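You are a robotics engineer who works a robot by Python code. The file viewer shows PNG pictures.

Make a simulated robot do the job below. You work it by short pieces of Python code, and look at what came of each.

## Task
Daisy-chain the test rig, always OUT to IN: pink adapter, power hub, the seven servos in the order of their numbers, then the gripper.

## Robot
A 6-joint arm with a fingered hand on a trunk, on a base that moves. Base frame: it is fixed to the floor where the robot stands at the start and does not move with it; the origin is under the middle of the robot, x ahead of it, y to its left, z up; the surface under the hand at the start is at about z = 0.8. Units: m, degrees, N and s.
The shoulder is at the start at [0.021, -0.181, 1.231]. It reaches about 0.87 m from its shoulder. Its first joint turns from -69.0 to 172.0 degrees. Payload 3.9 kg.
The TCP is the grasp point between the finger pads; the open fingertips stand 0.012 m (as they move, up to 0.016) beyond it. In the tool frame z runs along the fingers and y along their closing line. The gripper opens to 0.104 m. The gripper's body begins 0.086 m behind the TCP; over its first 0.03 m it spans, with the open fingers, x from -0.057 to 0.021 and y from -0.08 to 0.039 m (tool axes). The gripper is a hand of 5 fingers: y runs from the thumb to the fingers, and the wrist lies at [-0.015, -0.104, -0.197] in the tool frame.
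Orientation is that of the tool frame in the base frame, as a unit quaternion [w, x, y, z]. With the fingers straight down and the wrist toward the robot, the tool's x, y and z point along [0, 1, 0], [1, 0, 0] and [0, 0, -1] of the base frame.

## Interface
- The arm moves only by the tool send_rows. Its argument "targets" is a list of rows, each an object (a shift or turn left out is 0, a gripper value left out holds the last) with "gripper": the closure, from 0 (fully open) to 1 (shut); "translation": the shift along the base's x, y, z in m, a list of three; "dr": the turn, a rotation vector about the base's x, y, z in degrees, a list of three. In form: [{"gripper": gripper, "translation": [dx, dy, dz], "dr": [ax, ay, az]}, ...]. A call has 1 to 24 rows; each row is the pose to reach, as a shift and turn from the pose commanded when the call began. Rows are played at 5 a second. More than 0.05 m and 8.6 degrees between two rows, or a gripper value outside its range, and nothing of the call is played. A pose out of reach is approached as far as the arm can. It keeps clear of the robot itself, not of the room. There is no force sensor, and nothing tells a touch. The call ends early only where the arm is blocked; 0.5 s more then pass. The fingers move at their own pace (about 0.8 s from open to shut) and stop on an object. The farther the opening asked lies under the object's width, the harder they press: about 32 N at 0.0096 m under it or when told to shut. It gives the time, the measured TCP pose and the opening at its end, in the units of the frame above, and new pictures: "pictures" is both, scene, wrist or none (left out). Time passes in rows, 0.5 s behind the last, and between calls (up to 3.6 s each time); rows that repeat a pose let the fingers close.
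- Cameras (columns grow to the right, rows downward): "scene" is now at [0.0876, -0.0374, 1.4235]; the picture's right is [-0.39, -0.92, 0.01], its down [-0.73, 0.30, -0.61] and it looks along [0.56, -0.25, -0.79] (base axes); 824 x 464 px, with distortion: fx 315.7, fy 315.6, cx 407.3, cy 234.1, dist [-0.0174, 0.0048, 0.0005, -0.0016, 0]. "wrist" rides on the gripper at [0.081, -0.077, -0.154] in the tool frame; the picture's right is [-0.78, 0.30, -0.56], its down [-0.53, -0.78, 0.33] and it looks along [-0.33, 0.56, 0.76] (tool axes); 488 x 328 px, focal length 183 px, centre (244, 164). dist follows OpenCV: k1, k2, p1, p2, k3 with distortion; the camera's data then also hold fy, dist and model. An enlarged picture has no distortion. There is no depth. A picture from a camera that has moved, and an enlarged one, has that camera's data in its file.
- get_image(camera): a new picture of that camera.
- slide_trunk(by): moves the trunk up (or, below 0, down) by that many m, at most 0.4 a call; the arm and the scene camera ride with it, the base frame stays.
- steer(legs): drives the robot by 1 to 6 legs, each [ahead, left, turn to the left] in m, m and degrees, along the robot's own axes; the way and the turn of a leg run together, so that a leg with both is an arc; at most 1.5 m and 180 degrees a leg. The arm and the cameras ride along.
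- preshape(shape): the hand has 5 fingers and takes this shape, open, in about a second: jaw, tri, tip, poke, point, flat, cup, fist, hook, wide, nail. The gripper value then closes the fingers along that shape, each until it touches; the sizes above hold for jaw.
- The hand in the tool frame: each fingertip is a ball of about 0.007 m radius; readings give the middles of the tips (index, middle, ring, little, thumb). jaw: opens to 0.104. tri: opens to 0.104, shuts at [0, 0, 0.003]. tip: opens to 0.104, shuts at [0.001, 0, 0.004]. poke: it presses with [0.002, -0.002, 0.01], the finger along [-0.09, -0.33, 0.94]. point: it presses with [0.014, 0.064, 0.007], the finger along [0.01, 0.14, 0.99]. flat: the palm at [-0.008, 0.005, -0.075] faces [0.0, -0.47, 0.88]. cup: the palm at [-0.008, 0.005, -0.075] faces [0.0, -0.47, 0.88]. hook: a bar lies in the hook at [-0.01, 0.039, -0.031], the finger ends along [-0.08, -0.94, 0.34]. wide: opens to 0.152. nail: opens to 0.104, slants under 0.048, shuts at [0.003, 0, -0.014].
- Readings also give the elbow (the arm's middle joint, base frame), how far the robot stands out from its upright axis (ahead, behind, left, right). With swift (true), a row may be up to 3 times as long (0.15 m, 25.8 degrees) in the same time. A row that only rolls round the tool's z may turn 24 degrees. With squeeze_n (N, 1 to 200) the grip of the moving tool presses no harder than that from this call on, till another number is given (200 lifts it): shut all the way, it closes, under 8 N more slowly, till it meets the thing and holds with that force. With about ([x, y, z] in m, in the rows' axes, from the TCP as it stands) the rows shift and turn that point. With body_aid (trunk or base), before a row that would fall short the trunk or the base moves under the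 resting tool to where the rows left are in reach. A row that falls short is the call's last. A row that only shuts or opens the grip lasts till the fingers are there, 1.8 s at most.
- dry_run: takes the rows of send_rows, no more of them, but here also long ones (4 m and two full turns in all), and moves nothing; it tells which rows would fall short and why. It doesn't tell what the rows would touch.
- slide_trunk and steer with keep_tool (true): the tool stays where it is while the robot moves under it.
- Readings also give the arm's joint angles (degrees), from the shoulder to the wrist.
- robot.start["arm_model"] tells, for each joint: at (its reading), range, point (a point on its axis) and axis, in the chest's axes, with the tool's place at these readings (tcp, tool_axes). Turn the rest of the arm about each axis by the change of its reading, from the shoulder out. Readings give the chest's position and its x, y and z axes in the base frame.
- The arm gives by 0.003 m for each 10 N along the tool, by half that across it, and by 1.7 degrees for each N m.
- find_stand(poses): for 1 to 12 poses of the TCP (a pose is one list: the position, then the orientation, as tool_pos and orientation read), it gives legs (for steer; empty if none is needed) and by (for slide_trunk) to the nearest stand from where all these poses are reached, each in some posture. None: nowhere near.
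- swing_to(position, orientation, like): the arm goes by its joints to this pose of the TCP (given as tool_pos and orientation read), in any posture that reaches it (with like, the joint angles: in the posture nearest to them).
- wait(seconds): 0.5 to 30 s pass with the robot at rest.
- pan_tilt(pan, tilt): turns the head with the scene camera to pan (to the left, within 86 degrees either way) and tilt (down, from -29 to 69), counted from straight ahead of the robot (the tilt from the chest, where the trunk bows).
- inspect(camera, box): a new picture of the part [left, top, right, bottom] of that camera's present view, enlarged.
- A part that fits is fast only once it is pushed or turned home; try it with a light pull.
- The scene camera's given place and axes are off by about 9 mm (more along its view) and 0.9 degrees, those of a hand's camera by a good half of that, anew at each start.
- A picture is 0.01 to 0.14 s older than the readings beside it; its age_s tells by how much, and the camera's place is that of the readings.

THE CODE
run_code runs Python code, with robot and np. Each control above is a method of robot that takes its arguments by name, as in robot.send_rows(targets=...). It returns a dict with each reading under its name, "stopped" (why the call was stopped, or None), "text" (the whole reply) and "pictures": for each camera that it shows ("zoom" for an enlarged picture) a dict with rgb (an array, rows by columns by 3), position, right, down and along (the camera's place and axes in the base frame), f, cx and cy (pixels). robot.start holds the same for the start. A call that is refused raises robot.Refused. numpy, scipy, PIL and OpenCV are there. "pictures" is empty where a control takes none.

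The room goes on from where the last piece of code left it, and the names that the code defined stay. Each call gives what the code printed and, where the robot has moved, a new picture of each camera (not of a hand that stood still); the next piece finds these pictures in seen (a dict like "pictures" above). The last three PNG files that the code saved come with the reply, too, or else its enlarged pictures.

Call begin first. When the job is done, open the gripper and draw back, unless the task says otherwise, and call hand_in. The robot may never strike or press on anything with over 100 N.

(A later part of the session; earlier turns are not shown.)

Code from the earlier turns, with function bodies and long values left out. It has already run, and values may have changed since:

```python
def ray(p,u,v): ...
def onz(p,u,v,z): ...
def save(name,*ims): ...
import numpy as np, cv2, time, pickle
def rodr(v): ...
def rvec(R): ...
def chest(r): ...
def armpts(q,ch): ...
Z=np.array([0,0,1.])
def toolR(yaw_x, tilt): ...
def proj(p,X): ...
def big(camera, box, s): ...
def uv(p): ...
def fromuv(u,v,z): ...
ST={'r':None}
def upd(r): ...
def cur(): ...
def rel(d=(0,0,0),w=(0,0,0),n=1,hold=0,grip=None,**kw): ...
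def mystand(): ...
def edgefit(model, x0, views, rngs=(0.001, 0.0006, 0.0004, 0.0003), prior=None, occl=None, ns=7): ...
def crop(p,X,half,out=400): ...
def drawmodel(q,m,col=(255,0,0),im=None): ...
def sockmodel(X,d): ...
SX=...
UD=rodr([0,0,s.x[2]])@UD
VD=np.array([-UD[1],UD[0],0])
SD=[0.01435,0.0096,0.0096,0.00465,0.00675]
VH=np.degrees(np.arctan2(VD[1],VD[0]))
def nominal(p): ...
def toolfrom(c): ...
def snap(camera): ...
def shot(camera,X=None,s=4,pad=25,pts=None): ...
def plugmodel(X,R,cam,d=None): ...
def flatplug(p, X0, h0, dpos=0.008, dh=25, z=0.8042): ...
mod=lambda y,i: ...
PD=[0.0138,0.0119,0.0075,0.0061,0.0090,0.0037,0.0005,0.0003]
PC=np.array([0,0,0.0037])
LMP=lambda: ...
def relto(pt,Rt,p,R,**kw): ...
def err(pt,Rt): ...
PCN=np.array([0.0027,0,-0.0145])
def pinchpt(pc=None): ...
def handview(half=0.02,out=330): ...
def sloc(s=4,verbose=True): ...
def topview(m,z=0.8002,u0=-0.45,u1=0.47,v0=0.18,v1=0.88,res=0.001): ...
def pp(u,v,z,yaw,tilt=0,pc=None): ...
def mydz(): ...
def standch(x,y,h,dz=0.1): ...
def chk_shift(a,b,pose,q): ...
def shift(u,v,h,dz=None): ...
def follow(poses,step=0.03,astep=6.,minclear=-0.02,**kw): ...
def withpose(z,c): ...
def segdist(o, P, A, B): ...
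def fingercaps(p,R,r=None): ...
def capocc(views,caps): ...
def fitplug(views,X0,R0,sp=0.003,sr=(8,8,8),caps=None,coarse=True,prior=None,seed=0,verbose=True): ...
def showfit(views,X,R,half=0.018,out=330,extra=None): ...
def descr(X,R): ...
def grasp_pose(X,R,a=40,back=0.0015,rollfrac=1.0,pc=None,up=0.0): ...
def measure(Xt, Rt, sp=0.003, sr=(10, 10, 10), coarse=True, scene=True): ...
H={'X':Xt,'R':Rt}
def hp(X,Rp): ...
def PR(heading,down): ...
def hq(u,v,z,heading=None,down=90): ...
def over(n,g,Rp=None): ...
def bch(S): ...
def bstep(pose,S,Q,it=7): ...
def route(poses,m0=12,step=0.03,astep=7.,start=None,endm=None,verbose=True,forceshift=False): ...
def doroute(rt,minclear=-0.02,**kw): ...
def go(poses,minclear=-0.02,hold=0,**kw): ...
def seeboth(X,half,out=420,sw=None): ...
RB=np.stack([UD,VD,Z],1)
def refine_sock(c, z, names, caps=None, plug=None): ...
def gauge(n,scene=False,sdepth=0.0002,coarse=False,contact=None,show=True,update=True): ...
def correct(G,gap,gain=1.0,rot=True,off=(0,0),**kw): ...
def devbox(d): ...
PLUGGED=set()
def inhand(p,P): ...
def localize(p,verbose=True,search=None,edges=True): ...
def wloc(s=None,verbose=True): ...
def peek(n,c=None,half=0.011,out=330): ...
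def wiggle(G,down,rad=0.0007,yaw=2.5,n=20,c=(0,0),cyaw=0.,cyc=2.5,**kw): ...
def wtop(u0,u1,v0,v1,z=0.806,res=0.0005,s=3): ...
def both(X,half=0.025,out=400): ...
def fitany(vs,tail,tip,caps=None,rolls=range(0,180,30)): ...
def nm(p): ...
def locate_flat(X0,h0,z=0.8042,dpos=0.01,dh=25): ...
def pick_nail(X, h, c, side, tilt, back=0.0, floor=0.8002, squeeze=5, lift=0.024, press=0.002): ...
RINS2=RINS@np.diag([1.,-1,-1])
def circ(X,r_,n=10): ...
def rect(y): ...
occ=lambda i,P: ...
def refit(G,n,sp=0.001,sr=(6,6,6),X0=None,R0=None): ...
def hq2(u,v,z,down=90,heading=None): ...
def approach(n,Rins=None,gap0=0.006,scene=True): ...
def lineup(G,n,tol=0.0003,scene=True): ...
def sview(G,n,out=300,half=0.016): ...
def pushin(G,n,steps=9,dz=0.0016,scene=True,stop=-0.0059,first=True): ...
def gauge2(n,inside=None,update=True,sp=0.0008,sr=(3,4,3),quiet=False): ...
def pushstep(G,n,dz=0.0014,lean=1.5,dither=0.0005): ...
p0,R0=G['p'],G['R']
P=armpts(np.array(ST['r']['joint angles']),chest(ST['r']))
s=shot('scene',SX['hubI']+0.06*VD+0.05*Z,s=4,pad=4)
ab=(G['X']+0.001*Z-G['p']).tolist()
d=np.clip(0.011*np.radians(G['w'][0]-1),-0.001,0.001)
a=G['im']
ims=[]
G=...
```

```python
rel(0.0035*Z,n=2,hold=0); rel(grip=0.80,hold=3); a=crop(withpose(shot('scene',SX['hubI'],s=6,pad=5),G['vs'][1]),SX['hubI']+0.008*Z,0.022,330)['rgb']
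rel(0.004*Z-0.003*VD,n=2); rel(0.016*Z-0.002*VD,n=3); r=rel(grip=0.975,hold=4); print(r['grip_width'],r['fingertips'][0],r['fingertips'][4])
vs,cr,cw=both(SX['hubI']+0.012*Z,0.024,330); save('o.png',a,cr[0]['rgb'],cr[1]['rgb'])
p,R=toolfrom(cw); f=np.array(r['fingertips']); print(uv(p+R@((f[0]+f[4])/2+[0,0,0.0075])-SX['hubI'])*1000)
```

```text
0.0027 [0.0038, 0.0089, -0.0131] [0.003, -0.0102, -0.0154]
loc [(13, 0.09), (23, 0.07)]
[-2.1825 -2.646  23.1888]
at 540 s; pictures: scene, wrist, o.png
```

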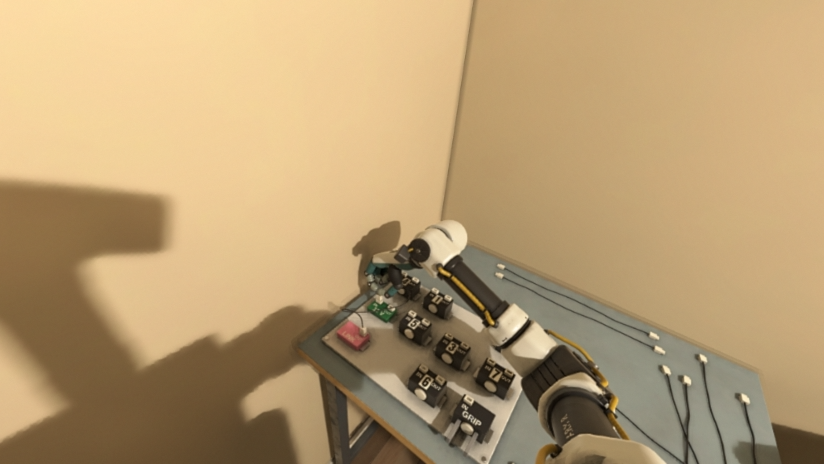

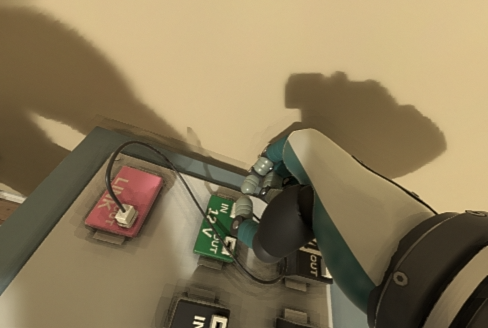

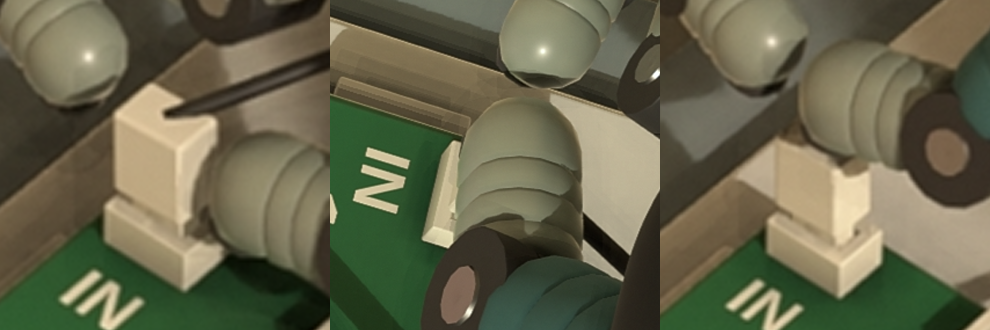

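```python
def sdepth(n,z0=-0.004,cs=None):
    # depth of a standing plug from the head camera: pose centred on the socket, fit z and tilts
    cs=sloc(verbose=False) if cs is None else cs; v=withpose(shot('scene',SX[n]+0.01*Z,s=6,pad=5),cs); caps=fingercaps(*cur()); best=None
    for zi in (-0.002,-0.003,-0.004,-0.005,-0.006):
        def mod(y,i):
            R=rodr(RB@y[1:4])@RINS2; X=SX[n]+y[0]*Z-R@[0.013,0,0]+RB@[y[4],y[5],0]; E,Bx,_,_=plugmodel(X,R,v['position']); return E[:12],Bx,X,R
        y,info=edgefit(mod,[zi,0,0,0,0,0],[v],rngs=(0.0006,0.0004),prior=lambda y:np.r_[y[1:4]/0.02,y[4:]/0.00006],occl=capocc([v],caps))
        if best is None or info['inl']-3*info['med']>best[0]: best=(info['inl']-3*info['med'],y,info,mod(y,0))
    _,y,info,m=best; print(n,'depth %.2f'%(y[0]*1000),'tilt',np.round(np.degrees(y[1:4]),1),info['inl'],'/',info['vis'])
    q=crop(v,SX[n]+0.006*Z,0.017,280); return y[0],np.concatenate([q['rgb'],drawmodel(q,m)],0)
rel(0.0022*UD+0.0023*VD-0.004*Z,n=2,hold=1); ims=[]
for dz in (0.005,0.003,0.003):
    r=rel(-dz*Z,n=3,hold=0); c=wloc(verbose=False); p,R=toolfrom(c); f=np.array(r['fingertips']); print(np.round(uv(p+R@((f[0]+f[4])/2+[0,0,0.0075])-SX['hubI'])*1000,1),r['grip_width'])
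    d,im=sdepth('hubI'); ims.append(im)
    if d<-0.0058: break
save('o.png',*ims)
```

```text
[ 0.2  0.1 17.4] 0.0034
hubI depth -5.18 tilt [-1.6  0.7 -2.8] 36 / 54
[ 0.6  2.  16.7] 0.0034
hubI depth -5.27 tilt [0.1 1.8 0.4] 33 / 61
[ 0.4  0.7 14.1] 0.0034
hubI depth -4.28 tilt [ 1.3  5.6 -3.8] 32 / 42
at 544 s; pictures: scene, wrist, o.png
```

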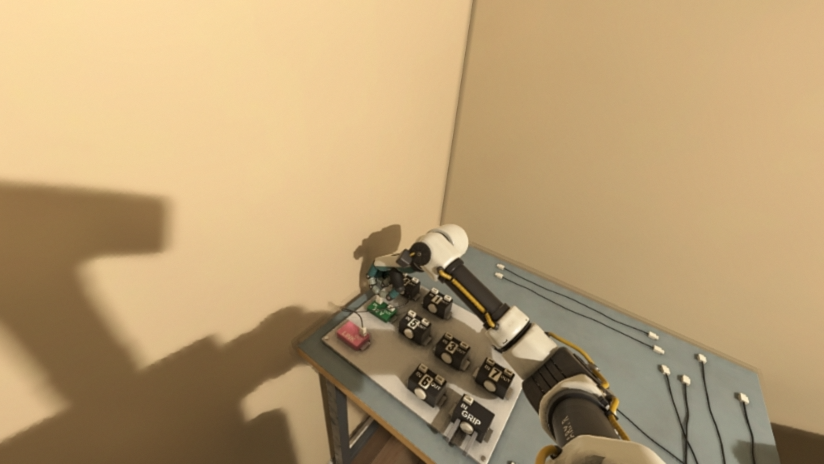

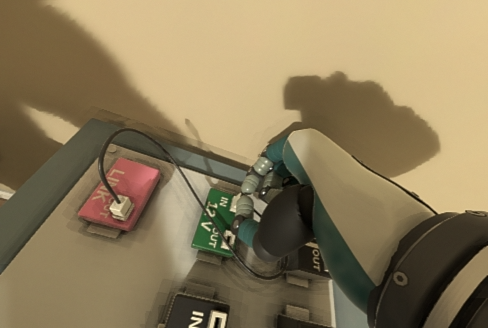

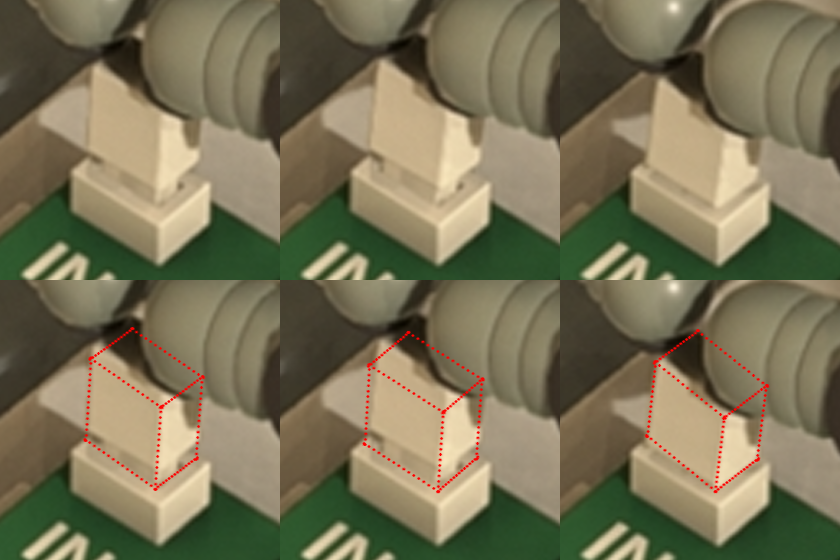

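```python
def sraw(n,cs=None,half=0.017,out=280):
    z=shot('scene',SX[n]+0.01*Z,s=6,pad=5); v=withpose(z,cs) if cs is not None else nominal(z)
    return crop(v,SX[n]+0.006*Z,half,out)
cs=sloc(verbose=False); ims=[]
for d in (-0.0012*UD-0.0006*VD-0.001*Z,-0.0025*Z):
    r=rel(d,n=3,hold=0); c=wloc(verbose=False); p,R=toolfrom(c); f=np.array(r['fingertips']); print(np.round(uv(p+R@((f[0]+f[4])/2+[0,0,0.0075])-SX['hubI'])*1000,1),r['grip_width'])
    q=sraw('hubI',sloc(verbose=False)); ims+=[q['rgb'],drawmodel(q,plugmodel(SX['hubI']+0.007*Z,RINS2,q['position']))]
save('o.png',*ims)
```

```text
[-0.2  0.9 13.8] 0.0038
[ 0.5  0.8 13. ] 0.0048
at 546 s; pictures: scene, wrist, o.png
```

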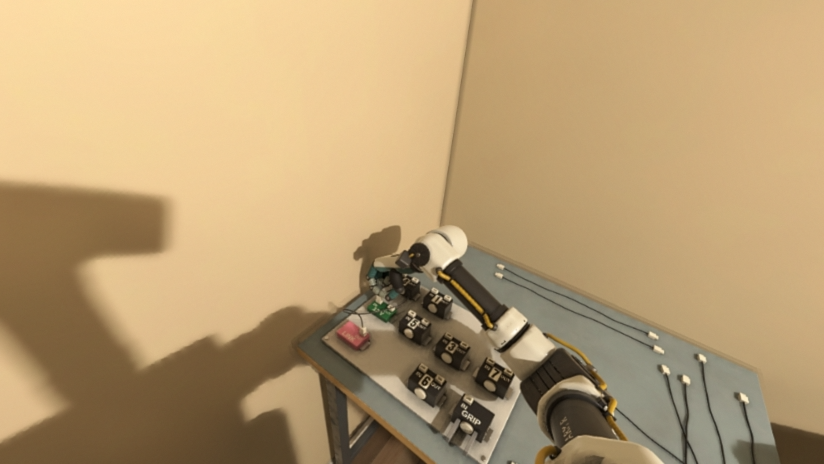

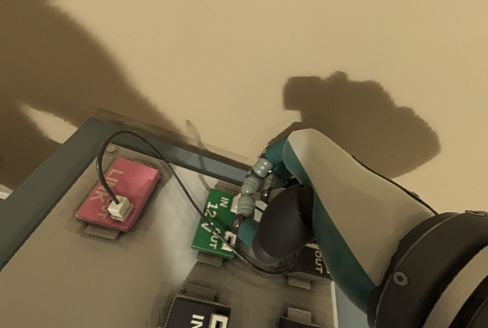

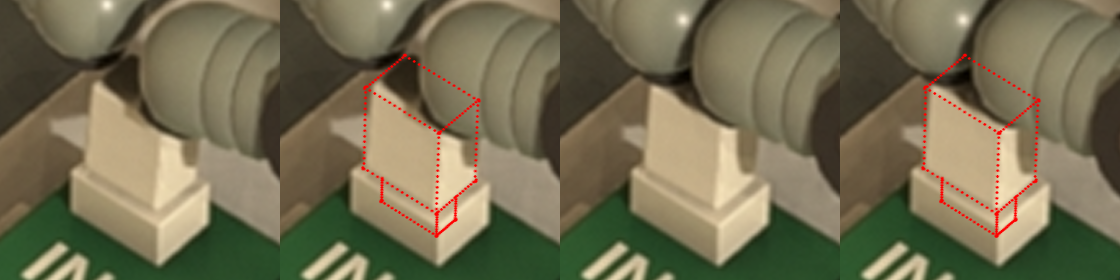

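```python
def seated(n,out=300):
    X0=SX[n]+0.007*Z; vs,cr,cw=both(X0); caps=fingercaps(*toolfrom(cw))
    def prior(y): return np.r_[y[0]/0.002,y[1:3]/0.00008,y[3:]/np.radians(1.0)]
    X,R,info=fitplug(vs,X0,RINS2,sp=(0.0008,0.0002,0.0002),sr=(1,1,1),caps=caps,prior=prior,verbose=False)
    print(n,'SEAT nose',np.round(uv(X+R@[0.013,0,0]-SX[n])*1000,2),'rot',np.round(uv(np.degrees(rvec(R@RINS2.T))),1),info)
    return np.concatenate([showfit(vs,X,R,0.015,out),crop(vs[1],X,0.015,out)['rgb']],1)
rel(-0.0015*Z,n=2,hold=1); rel(0.012*Z,n=3); rel(0.02*Z,n=2,grip=0.8); rel(0.035*Z+0.02*UD+0.03*VD,n=3,hold=1)
PLUGGED.add('hubI'); save('o.png',seated('hubI'),seated('linkO')[:,300:])
```

```text
loc [(32, 0.08), (25, 0.05)]
hubI SEAT nose [ 0.27 -0.12 -6.5 ] rot [-0.4 -3.2  1.6] {'n': 139, 'vis': 173, 'inl': 96, 'med': 0.3}
loc [(32, 0.08), (25, 0.05)]
linkO SEAT nose [ 0.17  0.08 -5.54] rot [ 0.3 -1.  -0.1] {'n': 147, 'vis': 173, 'inl': 122, 'med': 0.33}
at 550 s; pictures: scene, wrist, o.png
```

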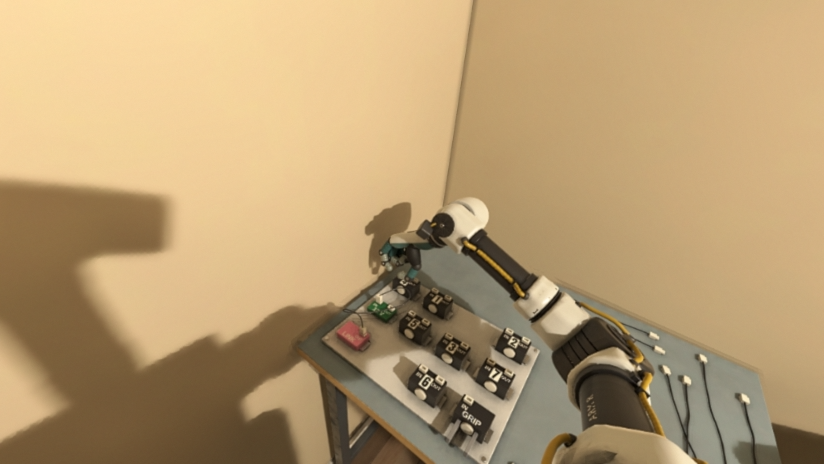

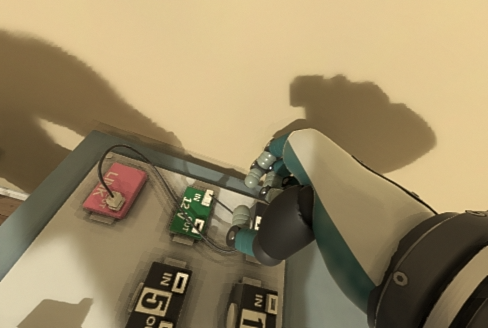

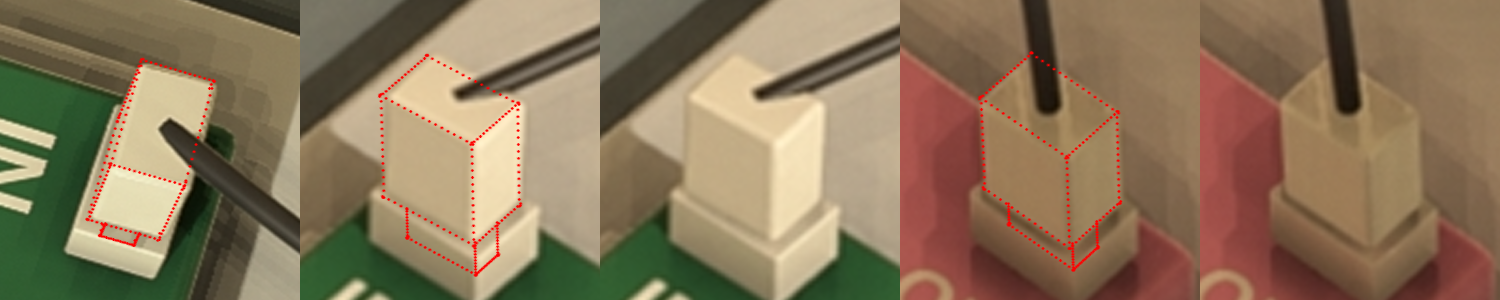

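```python
NAILC=np.array([0.0034,-0.0006,-0.0142+0.0075])
def forkpose(n,hgt,tilt=-20,yaw=None):
    R=toolR(VH+180 if yaw is None else yaw,tilt); return SX[n]+hgt*Z-R@NAILC,R
def fork(n,tilt=-20,top=0.0145,lagmax=0.008,yaw=None):
    pt,Rt=forkpose(n,top+0.004,tilt,yaw); c=wloc(verbose=False); p,R=toolfrom(c); relto(pt,Rt,p,R,step=0.01,hold=1)
    r=rel(grip=0.975,hold=4,squeeze_n=5); c=wloc(verbose=False); p,R=toolfrom(c); f=np.array(r['fingertips']); nc=p+R@((f[0]+f[4])/2+[0,0,0.0075]); e=uv(nc-SX[n]); print('fork',np.round(e*1000,1),r['grip_width'])
    cmd=e[2]; ims=[]; d=-e[0]*UD-e[1]*VD
    for k in range(6):
        dz=max(cmd-top+0.002,0.003) if k==0 else 0.003
        if k==0: rel(d,hold=0)
        r=rel(-dz*Z,n=3,hold=0); cmd-=dz; c=wloc(verbose=False); p,R=toolfrom(c); f=np.array(r['fingertips']); e=uv(p+R@((f[0]+f[4])/2+[0,0,0.0075])-SX[n]); lag=e[2]-cmd
        print('   ',np.round(e*1000,1),'lag %.1f'%(lag*1000),r['grip_width'])
        if lag>lagmax-0.001: break
    ims.append(sraw(n,sloc(verbose=False))['rgb'])
    rel((lag+0.002)*Z,n=3); rel(grip=0.78,hold=2); return np.concatenate(ims,1)
pt,Rt=forkpose('linkO',0.03); r=go([(cur()[0]+0.01*Z,cur()[1]),(pt+0.03*VD+0.03*Z+0.01*UD,Rt),(pt+0.018*VD,Rt)],tail=[forkpose('linkO',0.005)],m0=14,hold=1)
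s=shot('scene',SX['linkO']+0.03*Z,s=5,pad=4); save('o.png',handview(0.04,400),s['rgb'])
```

```text
route [('move', 0, 7, 30)] end q [10, 51, 0, 113, 67, -68, 13] (0.003, 'thumb-rig')
at 552 s; pictures: scene, wrist, o.png
```

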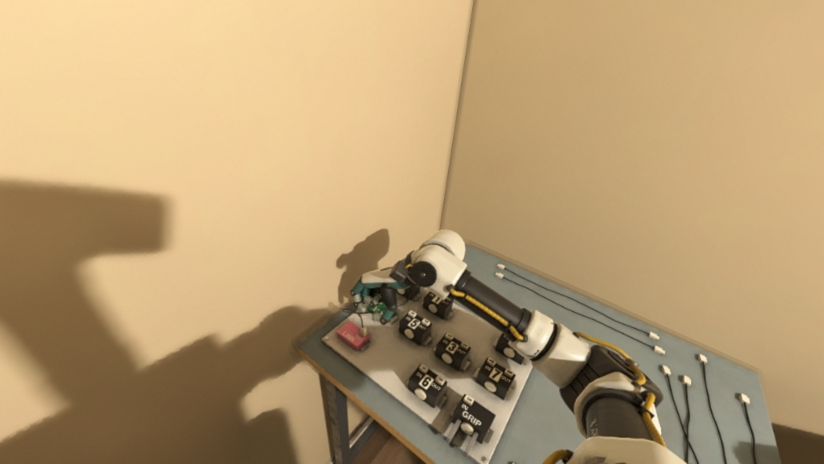

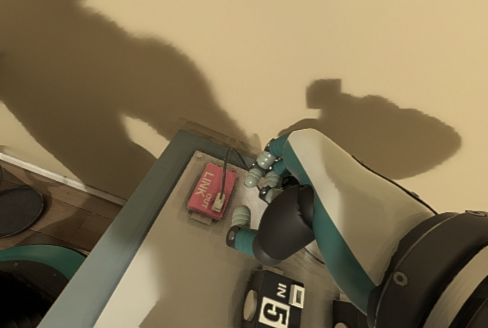

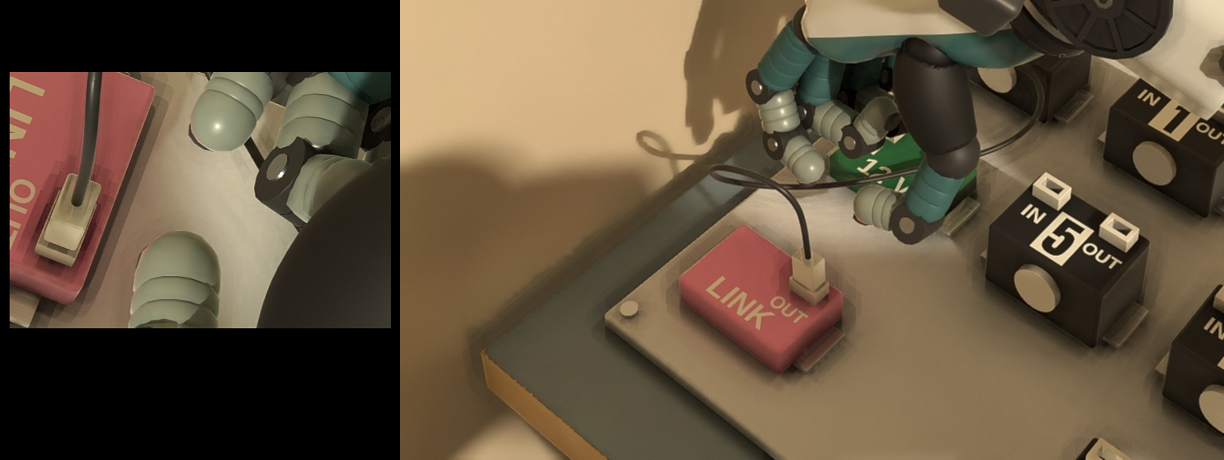

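```python
rel(-0.009*Z,n=2)
a=fork('linkO'); rel(0.02*VD+0.004*Z,n=3); rel(0.03*Z+0.02*VD+0.02*UD,n=3,hold=1)
save('o.png',a,seated('linkO',280))
```

```text
fork [-1.3 -0.  16.9] 0.0027
    [ 0.3  0.4 15.1] lag 2.6 0.0034
    [ 0.2  1.  15.1] lag 5.6 0.0045
    [ 0.3  1.7 14.5] lag 8.0 0.0055
loc [(26, 0.11), (23, 0.05)]
linkO SEAT nose [ 0.41  0.57 -6.18] rot [ 2.4 -1.9 -1.9] {'n': 147, 'vis': 170, 'inl': 121, 'med': 0.24}
at 565 s; pictures: scene, wrist, o.png
```

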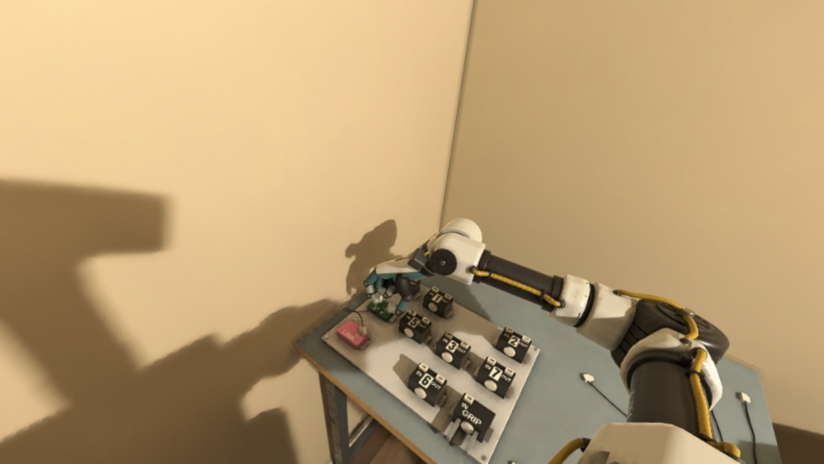

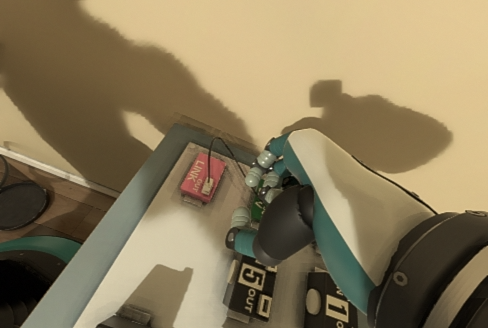

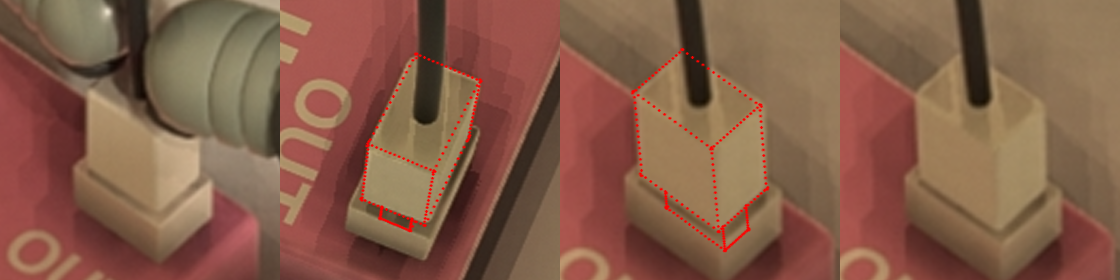

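```python
import time,os,glob
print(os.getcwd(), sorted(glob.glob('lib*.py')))
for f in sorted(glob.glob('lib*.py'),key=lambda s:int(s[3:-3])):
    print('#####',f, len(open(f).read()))
print(mystand(),mydz(),cur())
```

```text
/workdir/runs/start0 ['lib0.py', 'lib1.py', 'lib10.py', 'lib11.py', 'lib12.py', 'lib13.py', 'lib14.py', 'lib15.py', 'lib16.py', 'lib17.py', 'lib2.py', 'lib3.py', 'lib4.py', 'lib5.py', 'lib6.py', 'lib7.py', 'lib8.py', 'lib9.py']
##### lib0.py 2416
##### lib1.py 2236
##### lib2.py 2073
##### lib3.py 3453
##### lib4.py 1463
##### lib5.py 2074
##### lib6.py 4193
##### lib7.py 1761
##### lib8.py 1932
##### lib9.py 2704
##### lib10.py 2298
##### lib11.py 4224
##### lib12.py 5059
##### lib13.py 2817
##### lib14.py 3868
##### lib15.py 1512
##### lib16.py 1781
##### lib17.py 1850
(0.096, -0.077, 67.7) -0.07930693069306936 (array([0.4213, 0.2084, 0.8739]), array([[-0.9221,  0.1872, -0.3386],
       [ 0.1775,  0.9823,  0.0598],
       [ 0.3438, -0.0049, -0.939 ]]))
at 565 s; pictures: none, as the robot has not moved
```

```python
print(PC,PCN,PD,SD,RINS2)
s=big('scene',[0,0,824,464],2); save('s.png',s['rgb'])
w=snap('wrist'); save('w.png',cv2.resize(w['rgb'],None,fx=2,fy=2,interpolation=cv2.INTER_CUBIC))
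```

```text
[0.     0.     0.0037] [ 0.0027  0.     -0.0145] [0.0138, 0.0119, 0.0075, 0.0061, 0.009, 0.0037, 0.0005, 0.0003] [0.01435, 0.0096, 0.0096, 0.00465, 0.00675] [[ 0.      0.1859  0.9826]
 [ 0.      0.9826 -0.1859]
 [-1.      0.      0.    ]]
at 565 s; pictures: s.png, w.png
```

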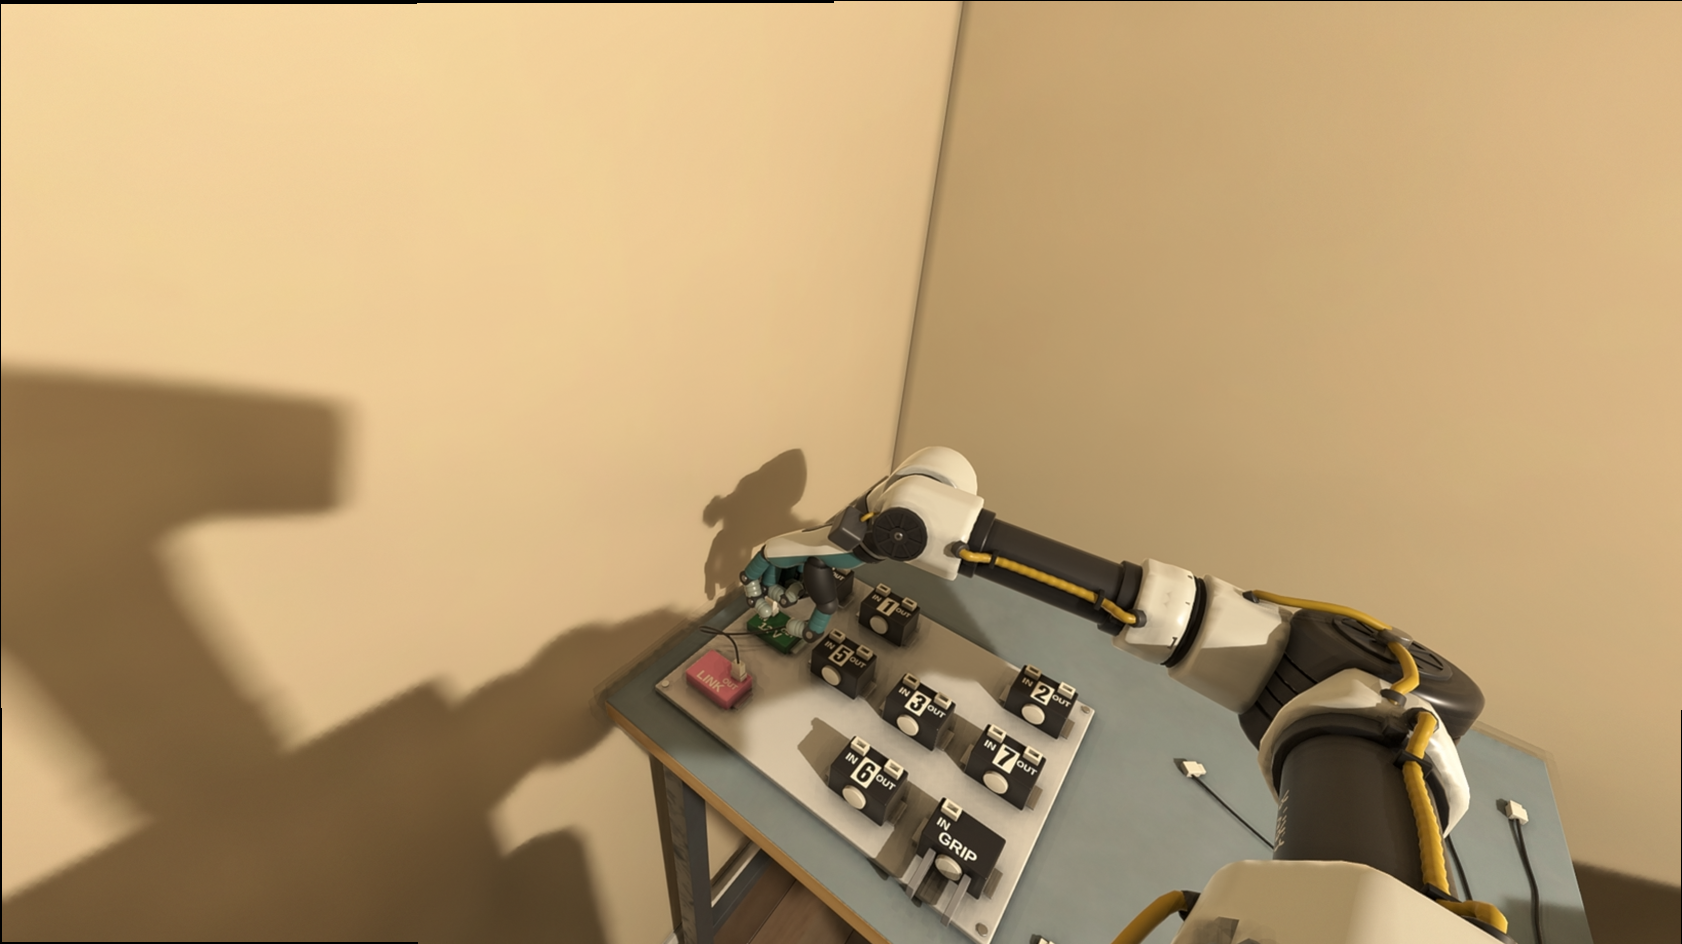

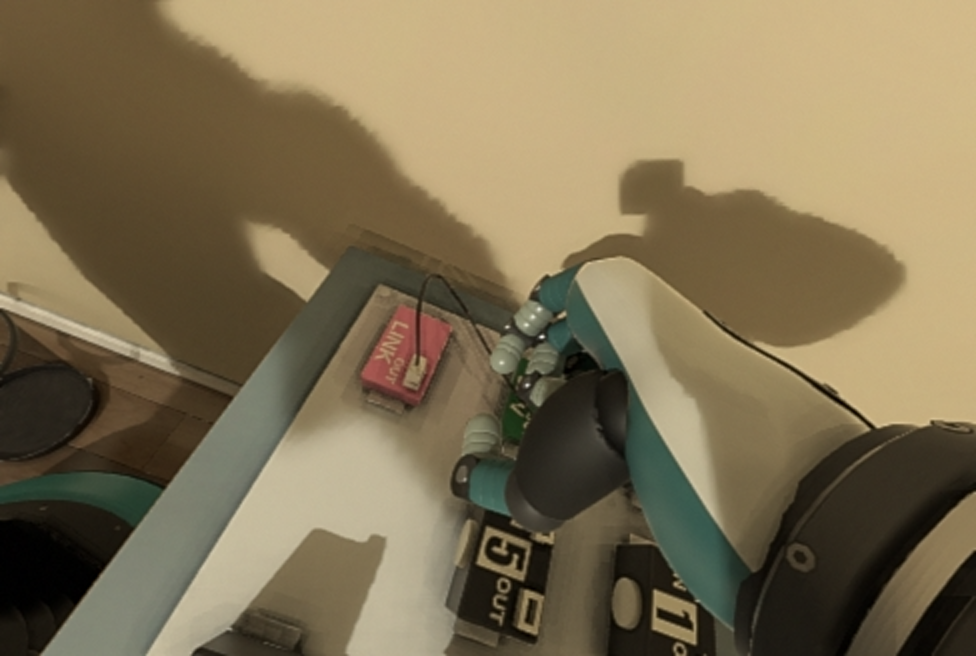

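```python
p,R=cur(); print(uv(p))
go([(p+0.07*Z,R),(p+0.11*Z+0.07*UD,R)],hold=2)
X=SX['hubO']+0.01*Z
a=seeboth(X,0.11,700); save('a.png',a[0]['rgb'],a[1]['rgb'])
```

```text
[-0.2831  0.3752  0.8739]
route [('shift', (0.2, -0.08, 70.0, 0.01)), ('move', 0, 6, 34)] end q [15, 60, 0, 105, 77, -71, 12] (0.072, 'thumb-rig')
stand (0.201, -0.081, 69.9) 0.01 tool moved mm [ 0.   4.6 -0.2] J [28.3, 34.2, 0.0, 81.2, 57.5, -76.0, -6.6]
at 572 s; pictures: scene, wrist, a.png
```

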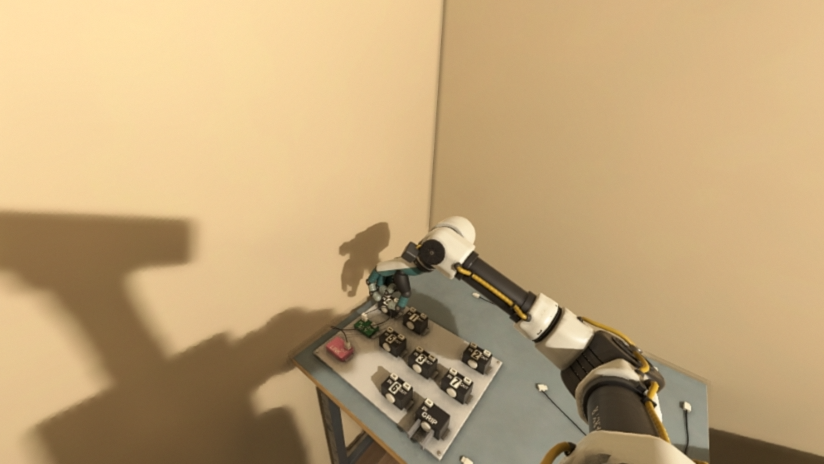

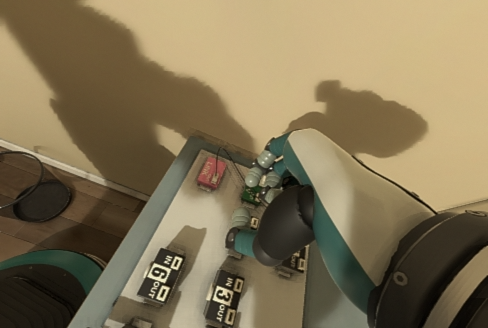

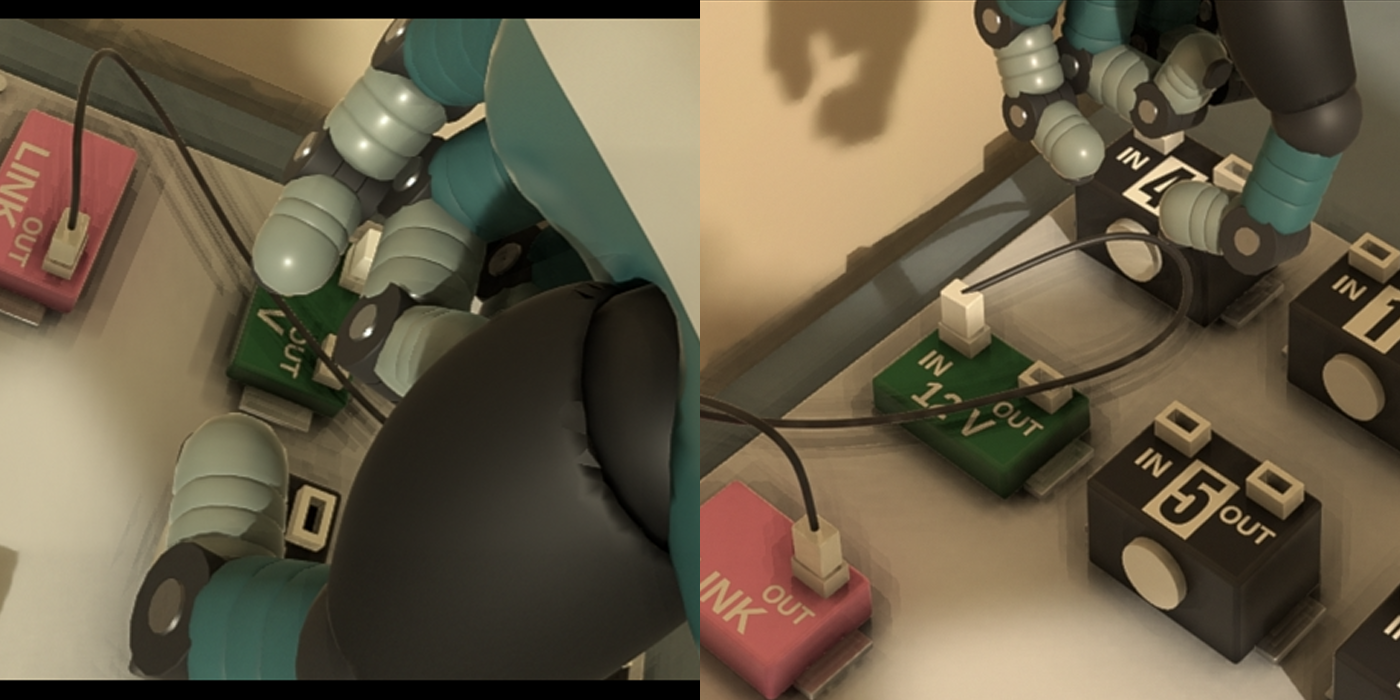

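```python
def cable3d(pa,la,pb,lb):
    # for each point of polyline la in view pa, where its ray crosses polyline lb of view pb
    lb=np.array(lb,float); out=[]
    for x,y in la:
        o,d=ray(pa,x,y); t=np.arange(0.05,1.2,0.0005); P=o+t[:,None]*d; k=(P[:,2]>0.795)&(P[:,2]<1.0); P=P[k]; q=proj(pb,P)
        A,B=lb[:-1],lb[1:]; s=np.clip(((q[:,None]-A)*(B-A)).sum(2)/((B-A)**2).sum(1),0,1); D=np.linalg.norm(q[:,None]-A-s[...,None]*(B-A),axis=2).min(1)
        loc=[i for i in range(1,len(D)-1) if D[i]<=D[i-1] and D[i]<D[i+1] and D[i]<2.5]
        out.append([np.round(uv(P[i])*1000).astype(int).tolist() for i in loc]); print((x,y),out[-1])
    return out
vs,cr,cw=both(X); print(cw['loc'])
pa=a[0]; pb=a[1]
cable3d(pa,[(165,125),(215,210),(255,272),(290,318),(330,365),(385,420)],pb,[(0,420),(60,423),(130,424),(200,418),(260,408),(330,392),(380,378),(430,358),(470,330),(487,295),(480,262),(455,240),(420,235),(370,246),(310,270),(263,292)])
print(uv(SX['hubO']),uv(SX['hubI']), NAILC)
for z in (0.812,0.83,0.845): print(z,[np.round(uv(onz(pb,x,y,z))*1000)[:2].tolist() for x,y in [(430,358),(470,330),(487,295),(480,262),(455,240),(420,235),(370,246)]])
```

```text
loc [(9, 0.13), (26, 0.07)]
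{'n': 9, 'ne': 0, 'med': 0.13, 'd': array([ 0.7, -0.1,  0.2]), 'rot': 0.22}
(165, 125) [[-357, 349, 837]]
(215, 210) [[-339, 375, 826]]
(255, 272) [[-264, 381, 936], [-324, 395, 825]]
(290, 318) [[-252, 390, 944], [-313, 411, 825]]
(330, 365) [[-246, 401, 944], [-303, 428, 824]]
(385, 420) [[-247, 421, 924], [-291, 449, 826]]
[-0.3029  0.4293  0.8288] [-0.3389  0.4293  0.8288] [ 0.0034 -0.0006 -0.0067]
0.812 [[-299.0, 462.0], [-297.0, 479.0], [-304.0, 495.0], [-316.0, 505.0], [-329.0, 507.0], [-340.0, 501.0], [-349.0, 486.0]]
0.83 [[-287.0, 449.0], [-286.0, 466.0], [-292.0, 481.0], [-303.0, 491.0], [-316.0, 493.0], [-327.0, 487.0], [-336.0, 473.0]]
0.845 [[-277.0, 439.0], [-276.0, 455.0], [-282.0, 470.0], [-293.0, 480.0], [-306.0, 482.0], [-316.0, 476.0], [-325.0, 462.0]]
at 572 s; pictures: 1713_zoom.png, 1715_zoom.png, 1717_zoom.png
```

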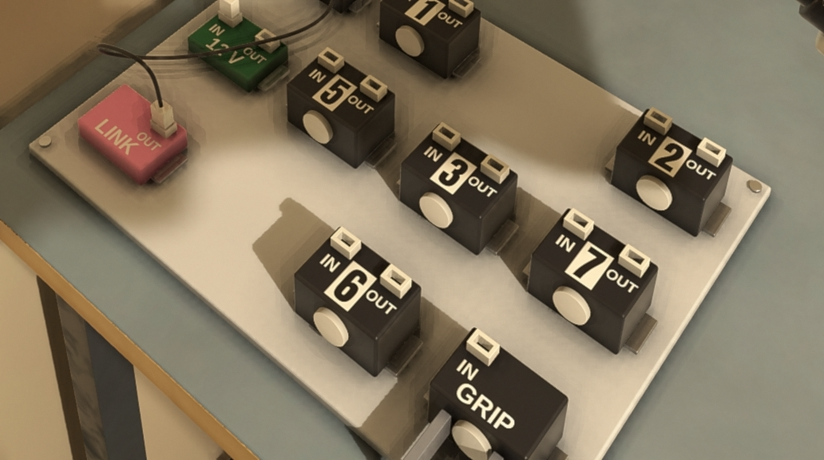

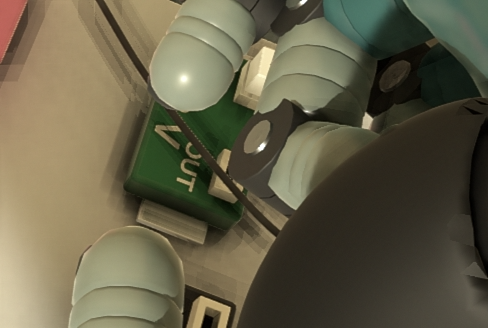

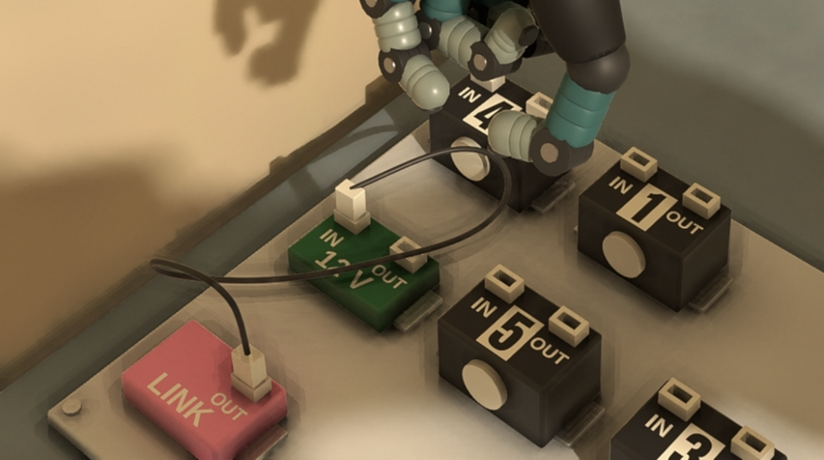

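```python
c2=[crop(v,SX['hubO'],0.025,600) for v in vs]
save('a.png',*[drawmodel(q,sockmodel(SX['hubO'],SD),(0,120,255)) for q in c2])
```

```text
at 572 s; pictures: a.png
```

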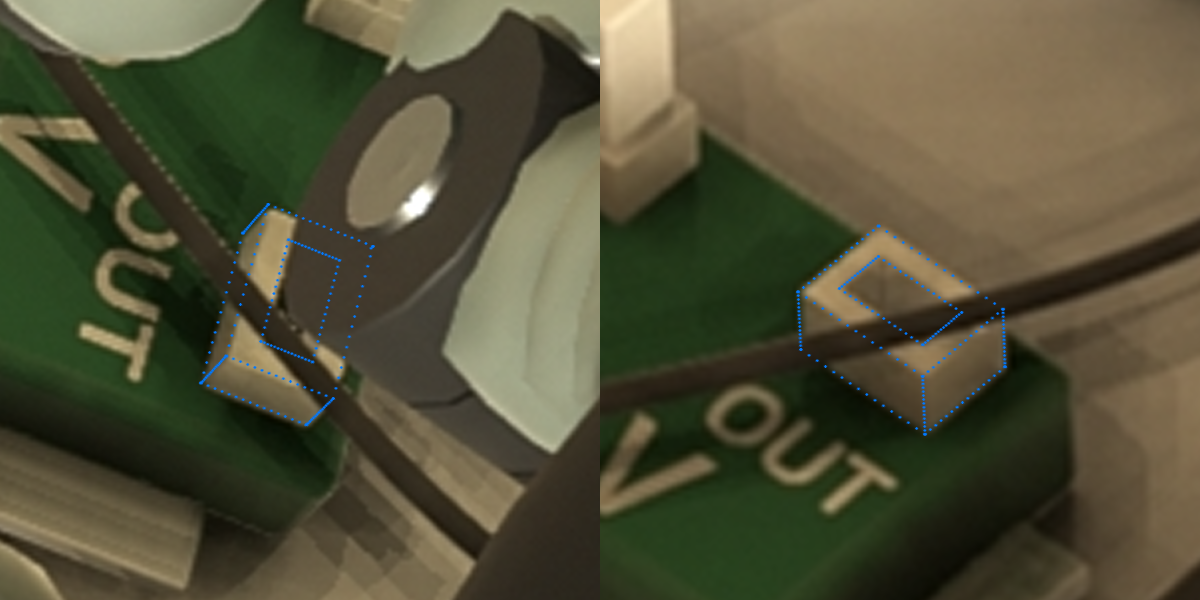

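```python
r=upd(robot.preshape(shape='poke')); print(r['fingertips'],r['grip_width'])
PK=np.array(r['fingertips'][0])
poses=[pp(-0.303,0.460,0.885,169,15,PK),pp(-0.303,0.460,0.829,169,15,PK),pp(-0.272,0.453,0.829,169,15,PK)]
for p,R in poses: print([np.round(uv(p+R@np.array(f))*1000).tolist() for f in r['fingertips']])
rt=route(poses[:1],tail=poses[1:])
```

```text
[[0.0006, 0.0083, 0.0054], [-0.0088, -0.0041, -0.0429], [-0.0241, -0.0072, -0.0502], [-0.0384, -0.0093, -0.0571], [0.0376, 0.0396, -0.0311]] 0.0
[[-303.0, 460.0, 885.0], [-291.0, 457.0, 934.0], [-287.0, 469.0, 945.0], [-285.0, 481.0, 955.0], [-335.0, 415.0, 911.0]]
[[-303.0, 460.0, 829.0], [-291.0, 457.0, 878.0], [-287.0, 469.0, 889.0], [-285.0, 481.0, 899.0], [-335.0, 415.0, 855.0]]
[[-272.0, 453.0, 829.0], [-260.0, 450.0, 878.0], [-256.0, 462.0, 889.0], [-254.0, 474.0, 899.0], [-304.0, 408.0, 855.0]]
route [('move', 0, 6, 35)] end q [21, 29, 0, 85, 23, -65, -16] (0.011, 'thumb-rig')
at 574 s; pictures: scene, wrist
```

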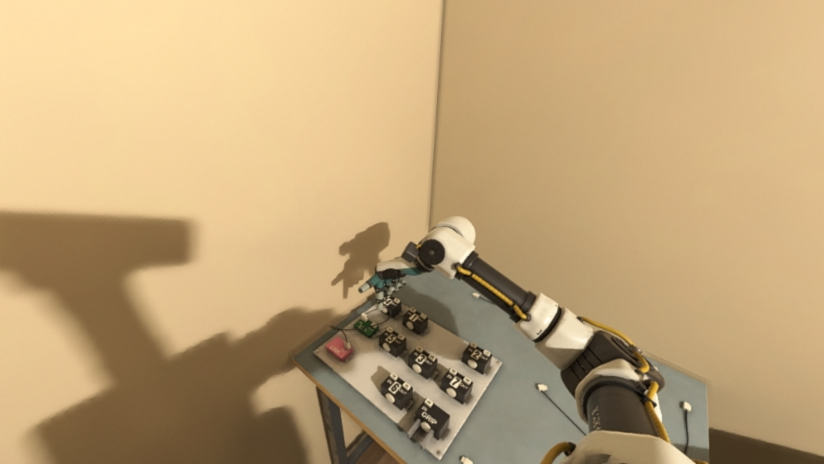

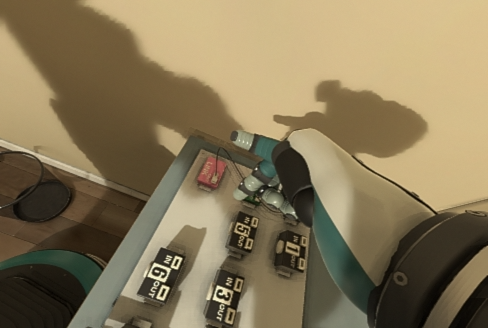

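```python
r=upd(robot.wait(seconds=1.0)); print(r['fingertips'],r['grip_width'],r['text'][:300])
p,R=cur(); a=seeboth(p-0.04*R[:,2],0.08,500); save('a.png',a[0]['rgb'],a[1]['rgb'])
```

```text
[[0.0056, -0.0136, -0.003], [-0.0085, -0.0042, -0.0471], [-0.025, -0.0069, -0.0548], [-0.0373, -0.009, -0.0612], [0.0157, 0.0093, -0.0393]] 0.0 t: 574.6
tool_pos: [0.4105, 0.1411, 0.9828]
orientation: [-0.175, 0.095, 0.98, 0.015]
grip_width: 0.0
shape: poke
fingertips: [[0.0056, -0.0136, -0.003], [-0.0085, -0.0042, -0.0471], [-0.025, -0.0069, -0.0548], [-0.0373, -0.009, -0.0612], [0.0157, 0.0093, -0.0393]]
joint angles: [14.9, 60.4, 0.0, 10
at 575 s; pictures: scene, wrist, a.png
```

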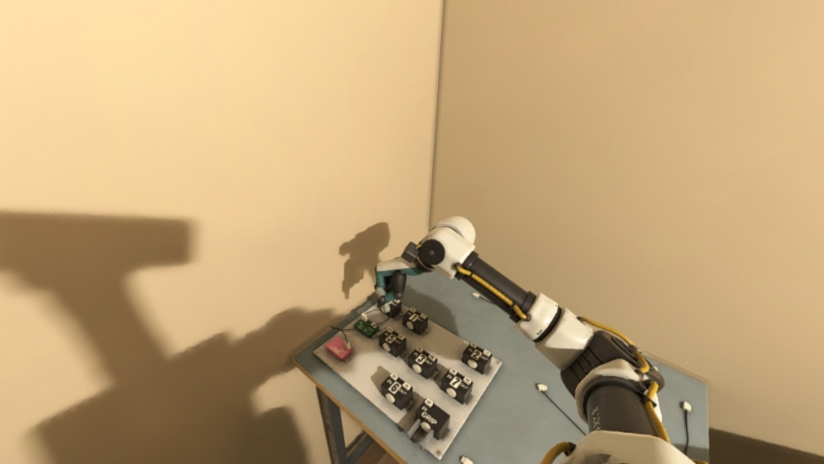

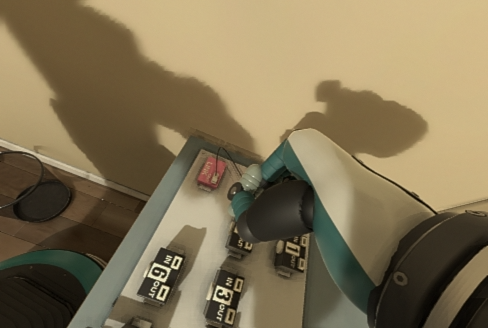

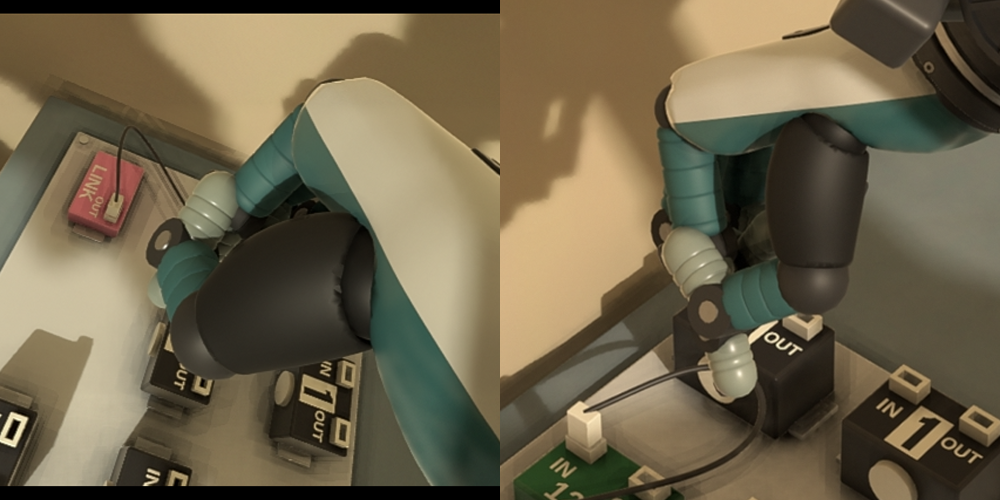

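```python
r=rel(grip=0.0,hold=6); print(r['fingertips']); r=upd(robot.wait(seconds=1.0)); print(r['fingertips'])
PK=np.array(r['fingertips'][0])
poses=[pp(-0.303,0.460,0.875,169,10,PK),pp(-0.303,0.460,0.829,169,10,PK),pp(-0.272,0.453,0.829,169,10,PK)]
go(poses[:1],tail=poses[1:],hold=2)
p,R=cur(); a=seeboth(fromuv(-0.303,0.46,0.85),0.07,500); save('a.png',a[0]['rgb'],a[1]['rgb'])
c=wloc(); p,R=toolfrom(c); print(uv(p+R@np.array(ST['r']['fingertips'][0])),ST['r']['fingertips'])
```

```text
[[0.0056, -0.0136, -0.003], [-0.0085, -0.0042, -0.0471], [-0.025, -0.0069, -0.0548], [-0.0373, -0.009, -0.0612], [0.0157, 0.0093, -0.0393]]
[[0.0056, -0.0136, -0.003], [-0.0085, -0.0042, -0.0471], [-0.025, -0.0069, -0.0548], [-0.0373, -0.009, -0.0612], [0.0157, 0.0093, -0.0393]]
route [('move', 0, 6, 37)] end q [27, 28, 0, 75, 28, -64, -20] (0.004, 'thumb-rig')
loc wrist {'n': 8, 'ne': 309, 'med': 0.37, 'd': array([ 0.7, -0.8, -0.4]), 'rot': 0.38}
[-0.3017  0.4584  0.8763] [[0.0056, -0.0136, -0.003], [-0.0085, -0.0042, -0.0471], [-0.025, -0.0069, -0.0548], [-0.0373, -0.009, -0.0612], [0.0157, 0.0093, -0.0393]]
at 581 s; pictures: scene, wrist, a.png
```

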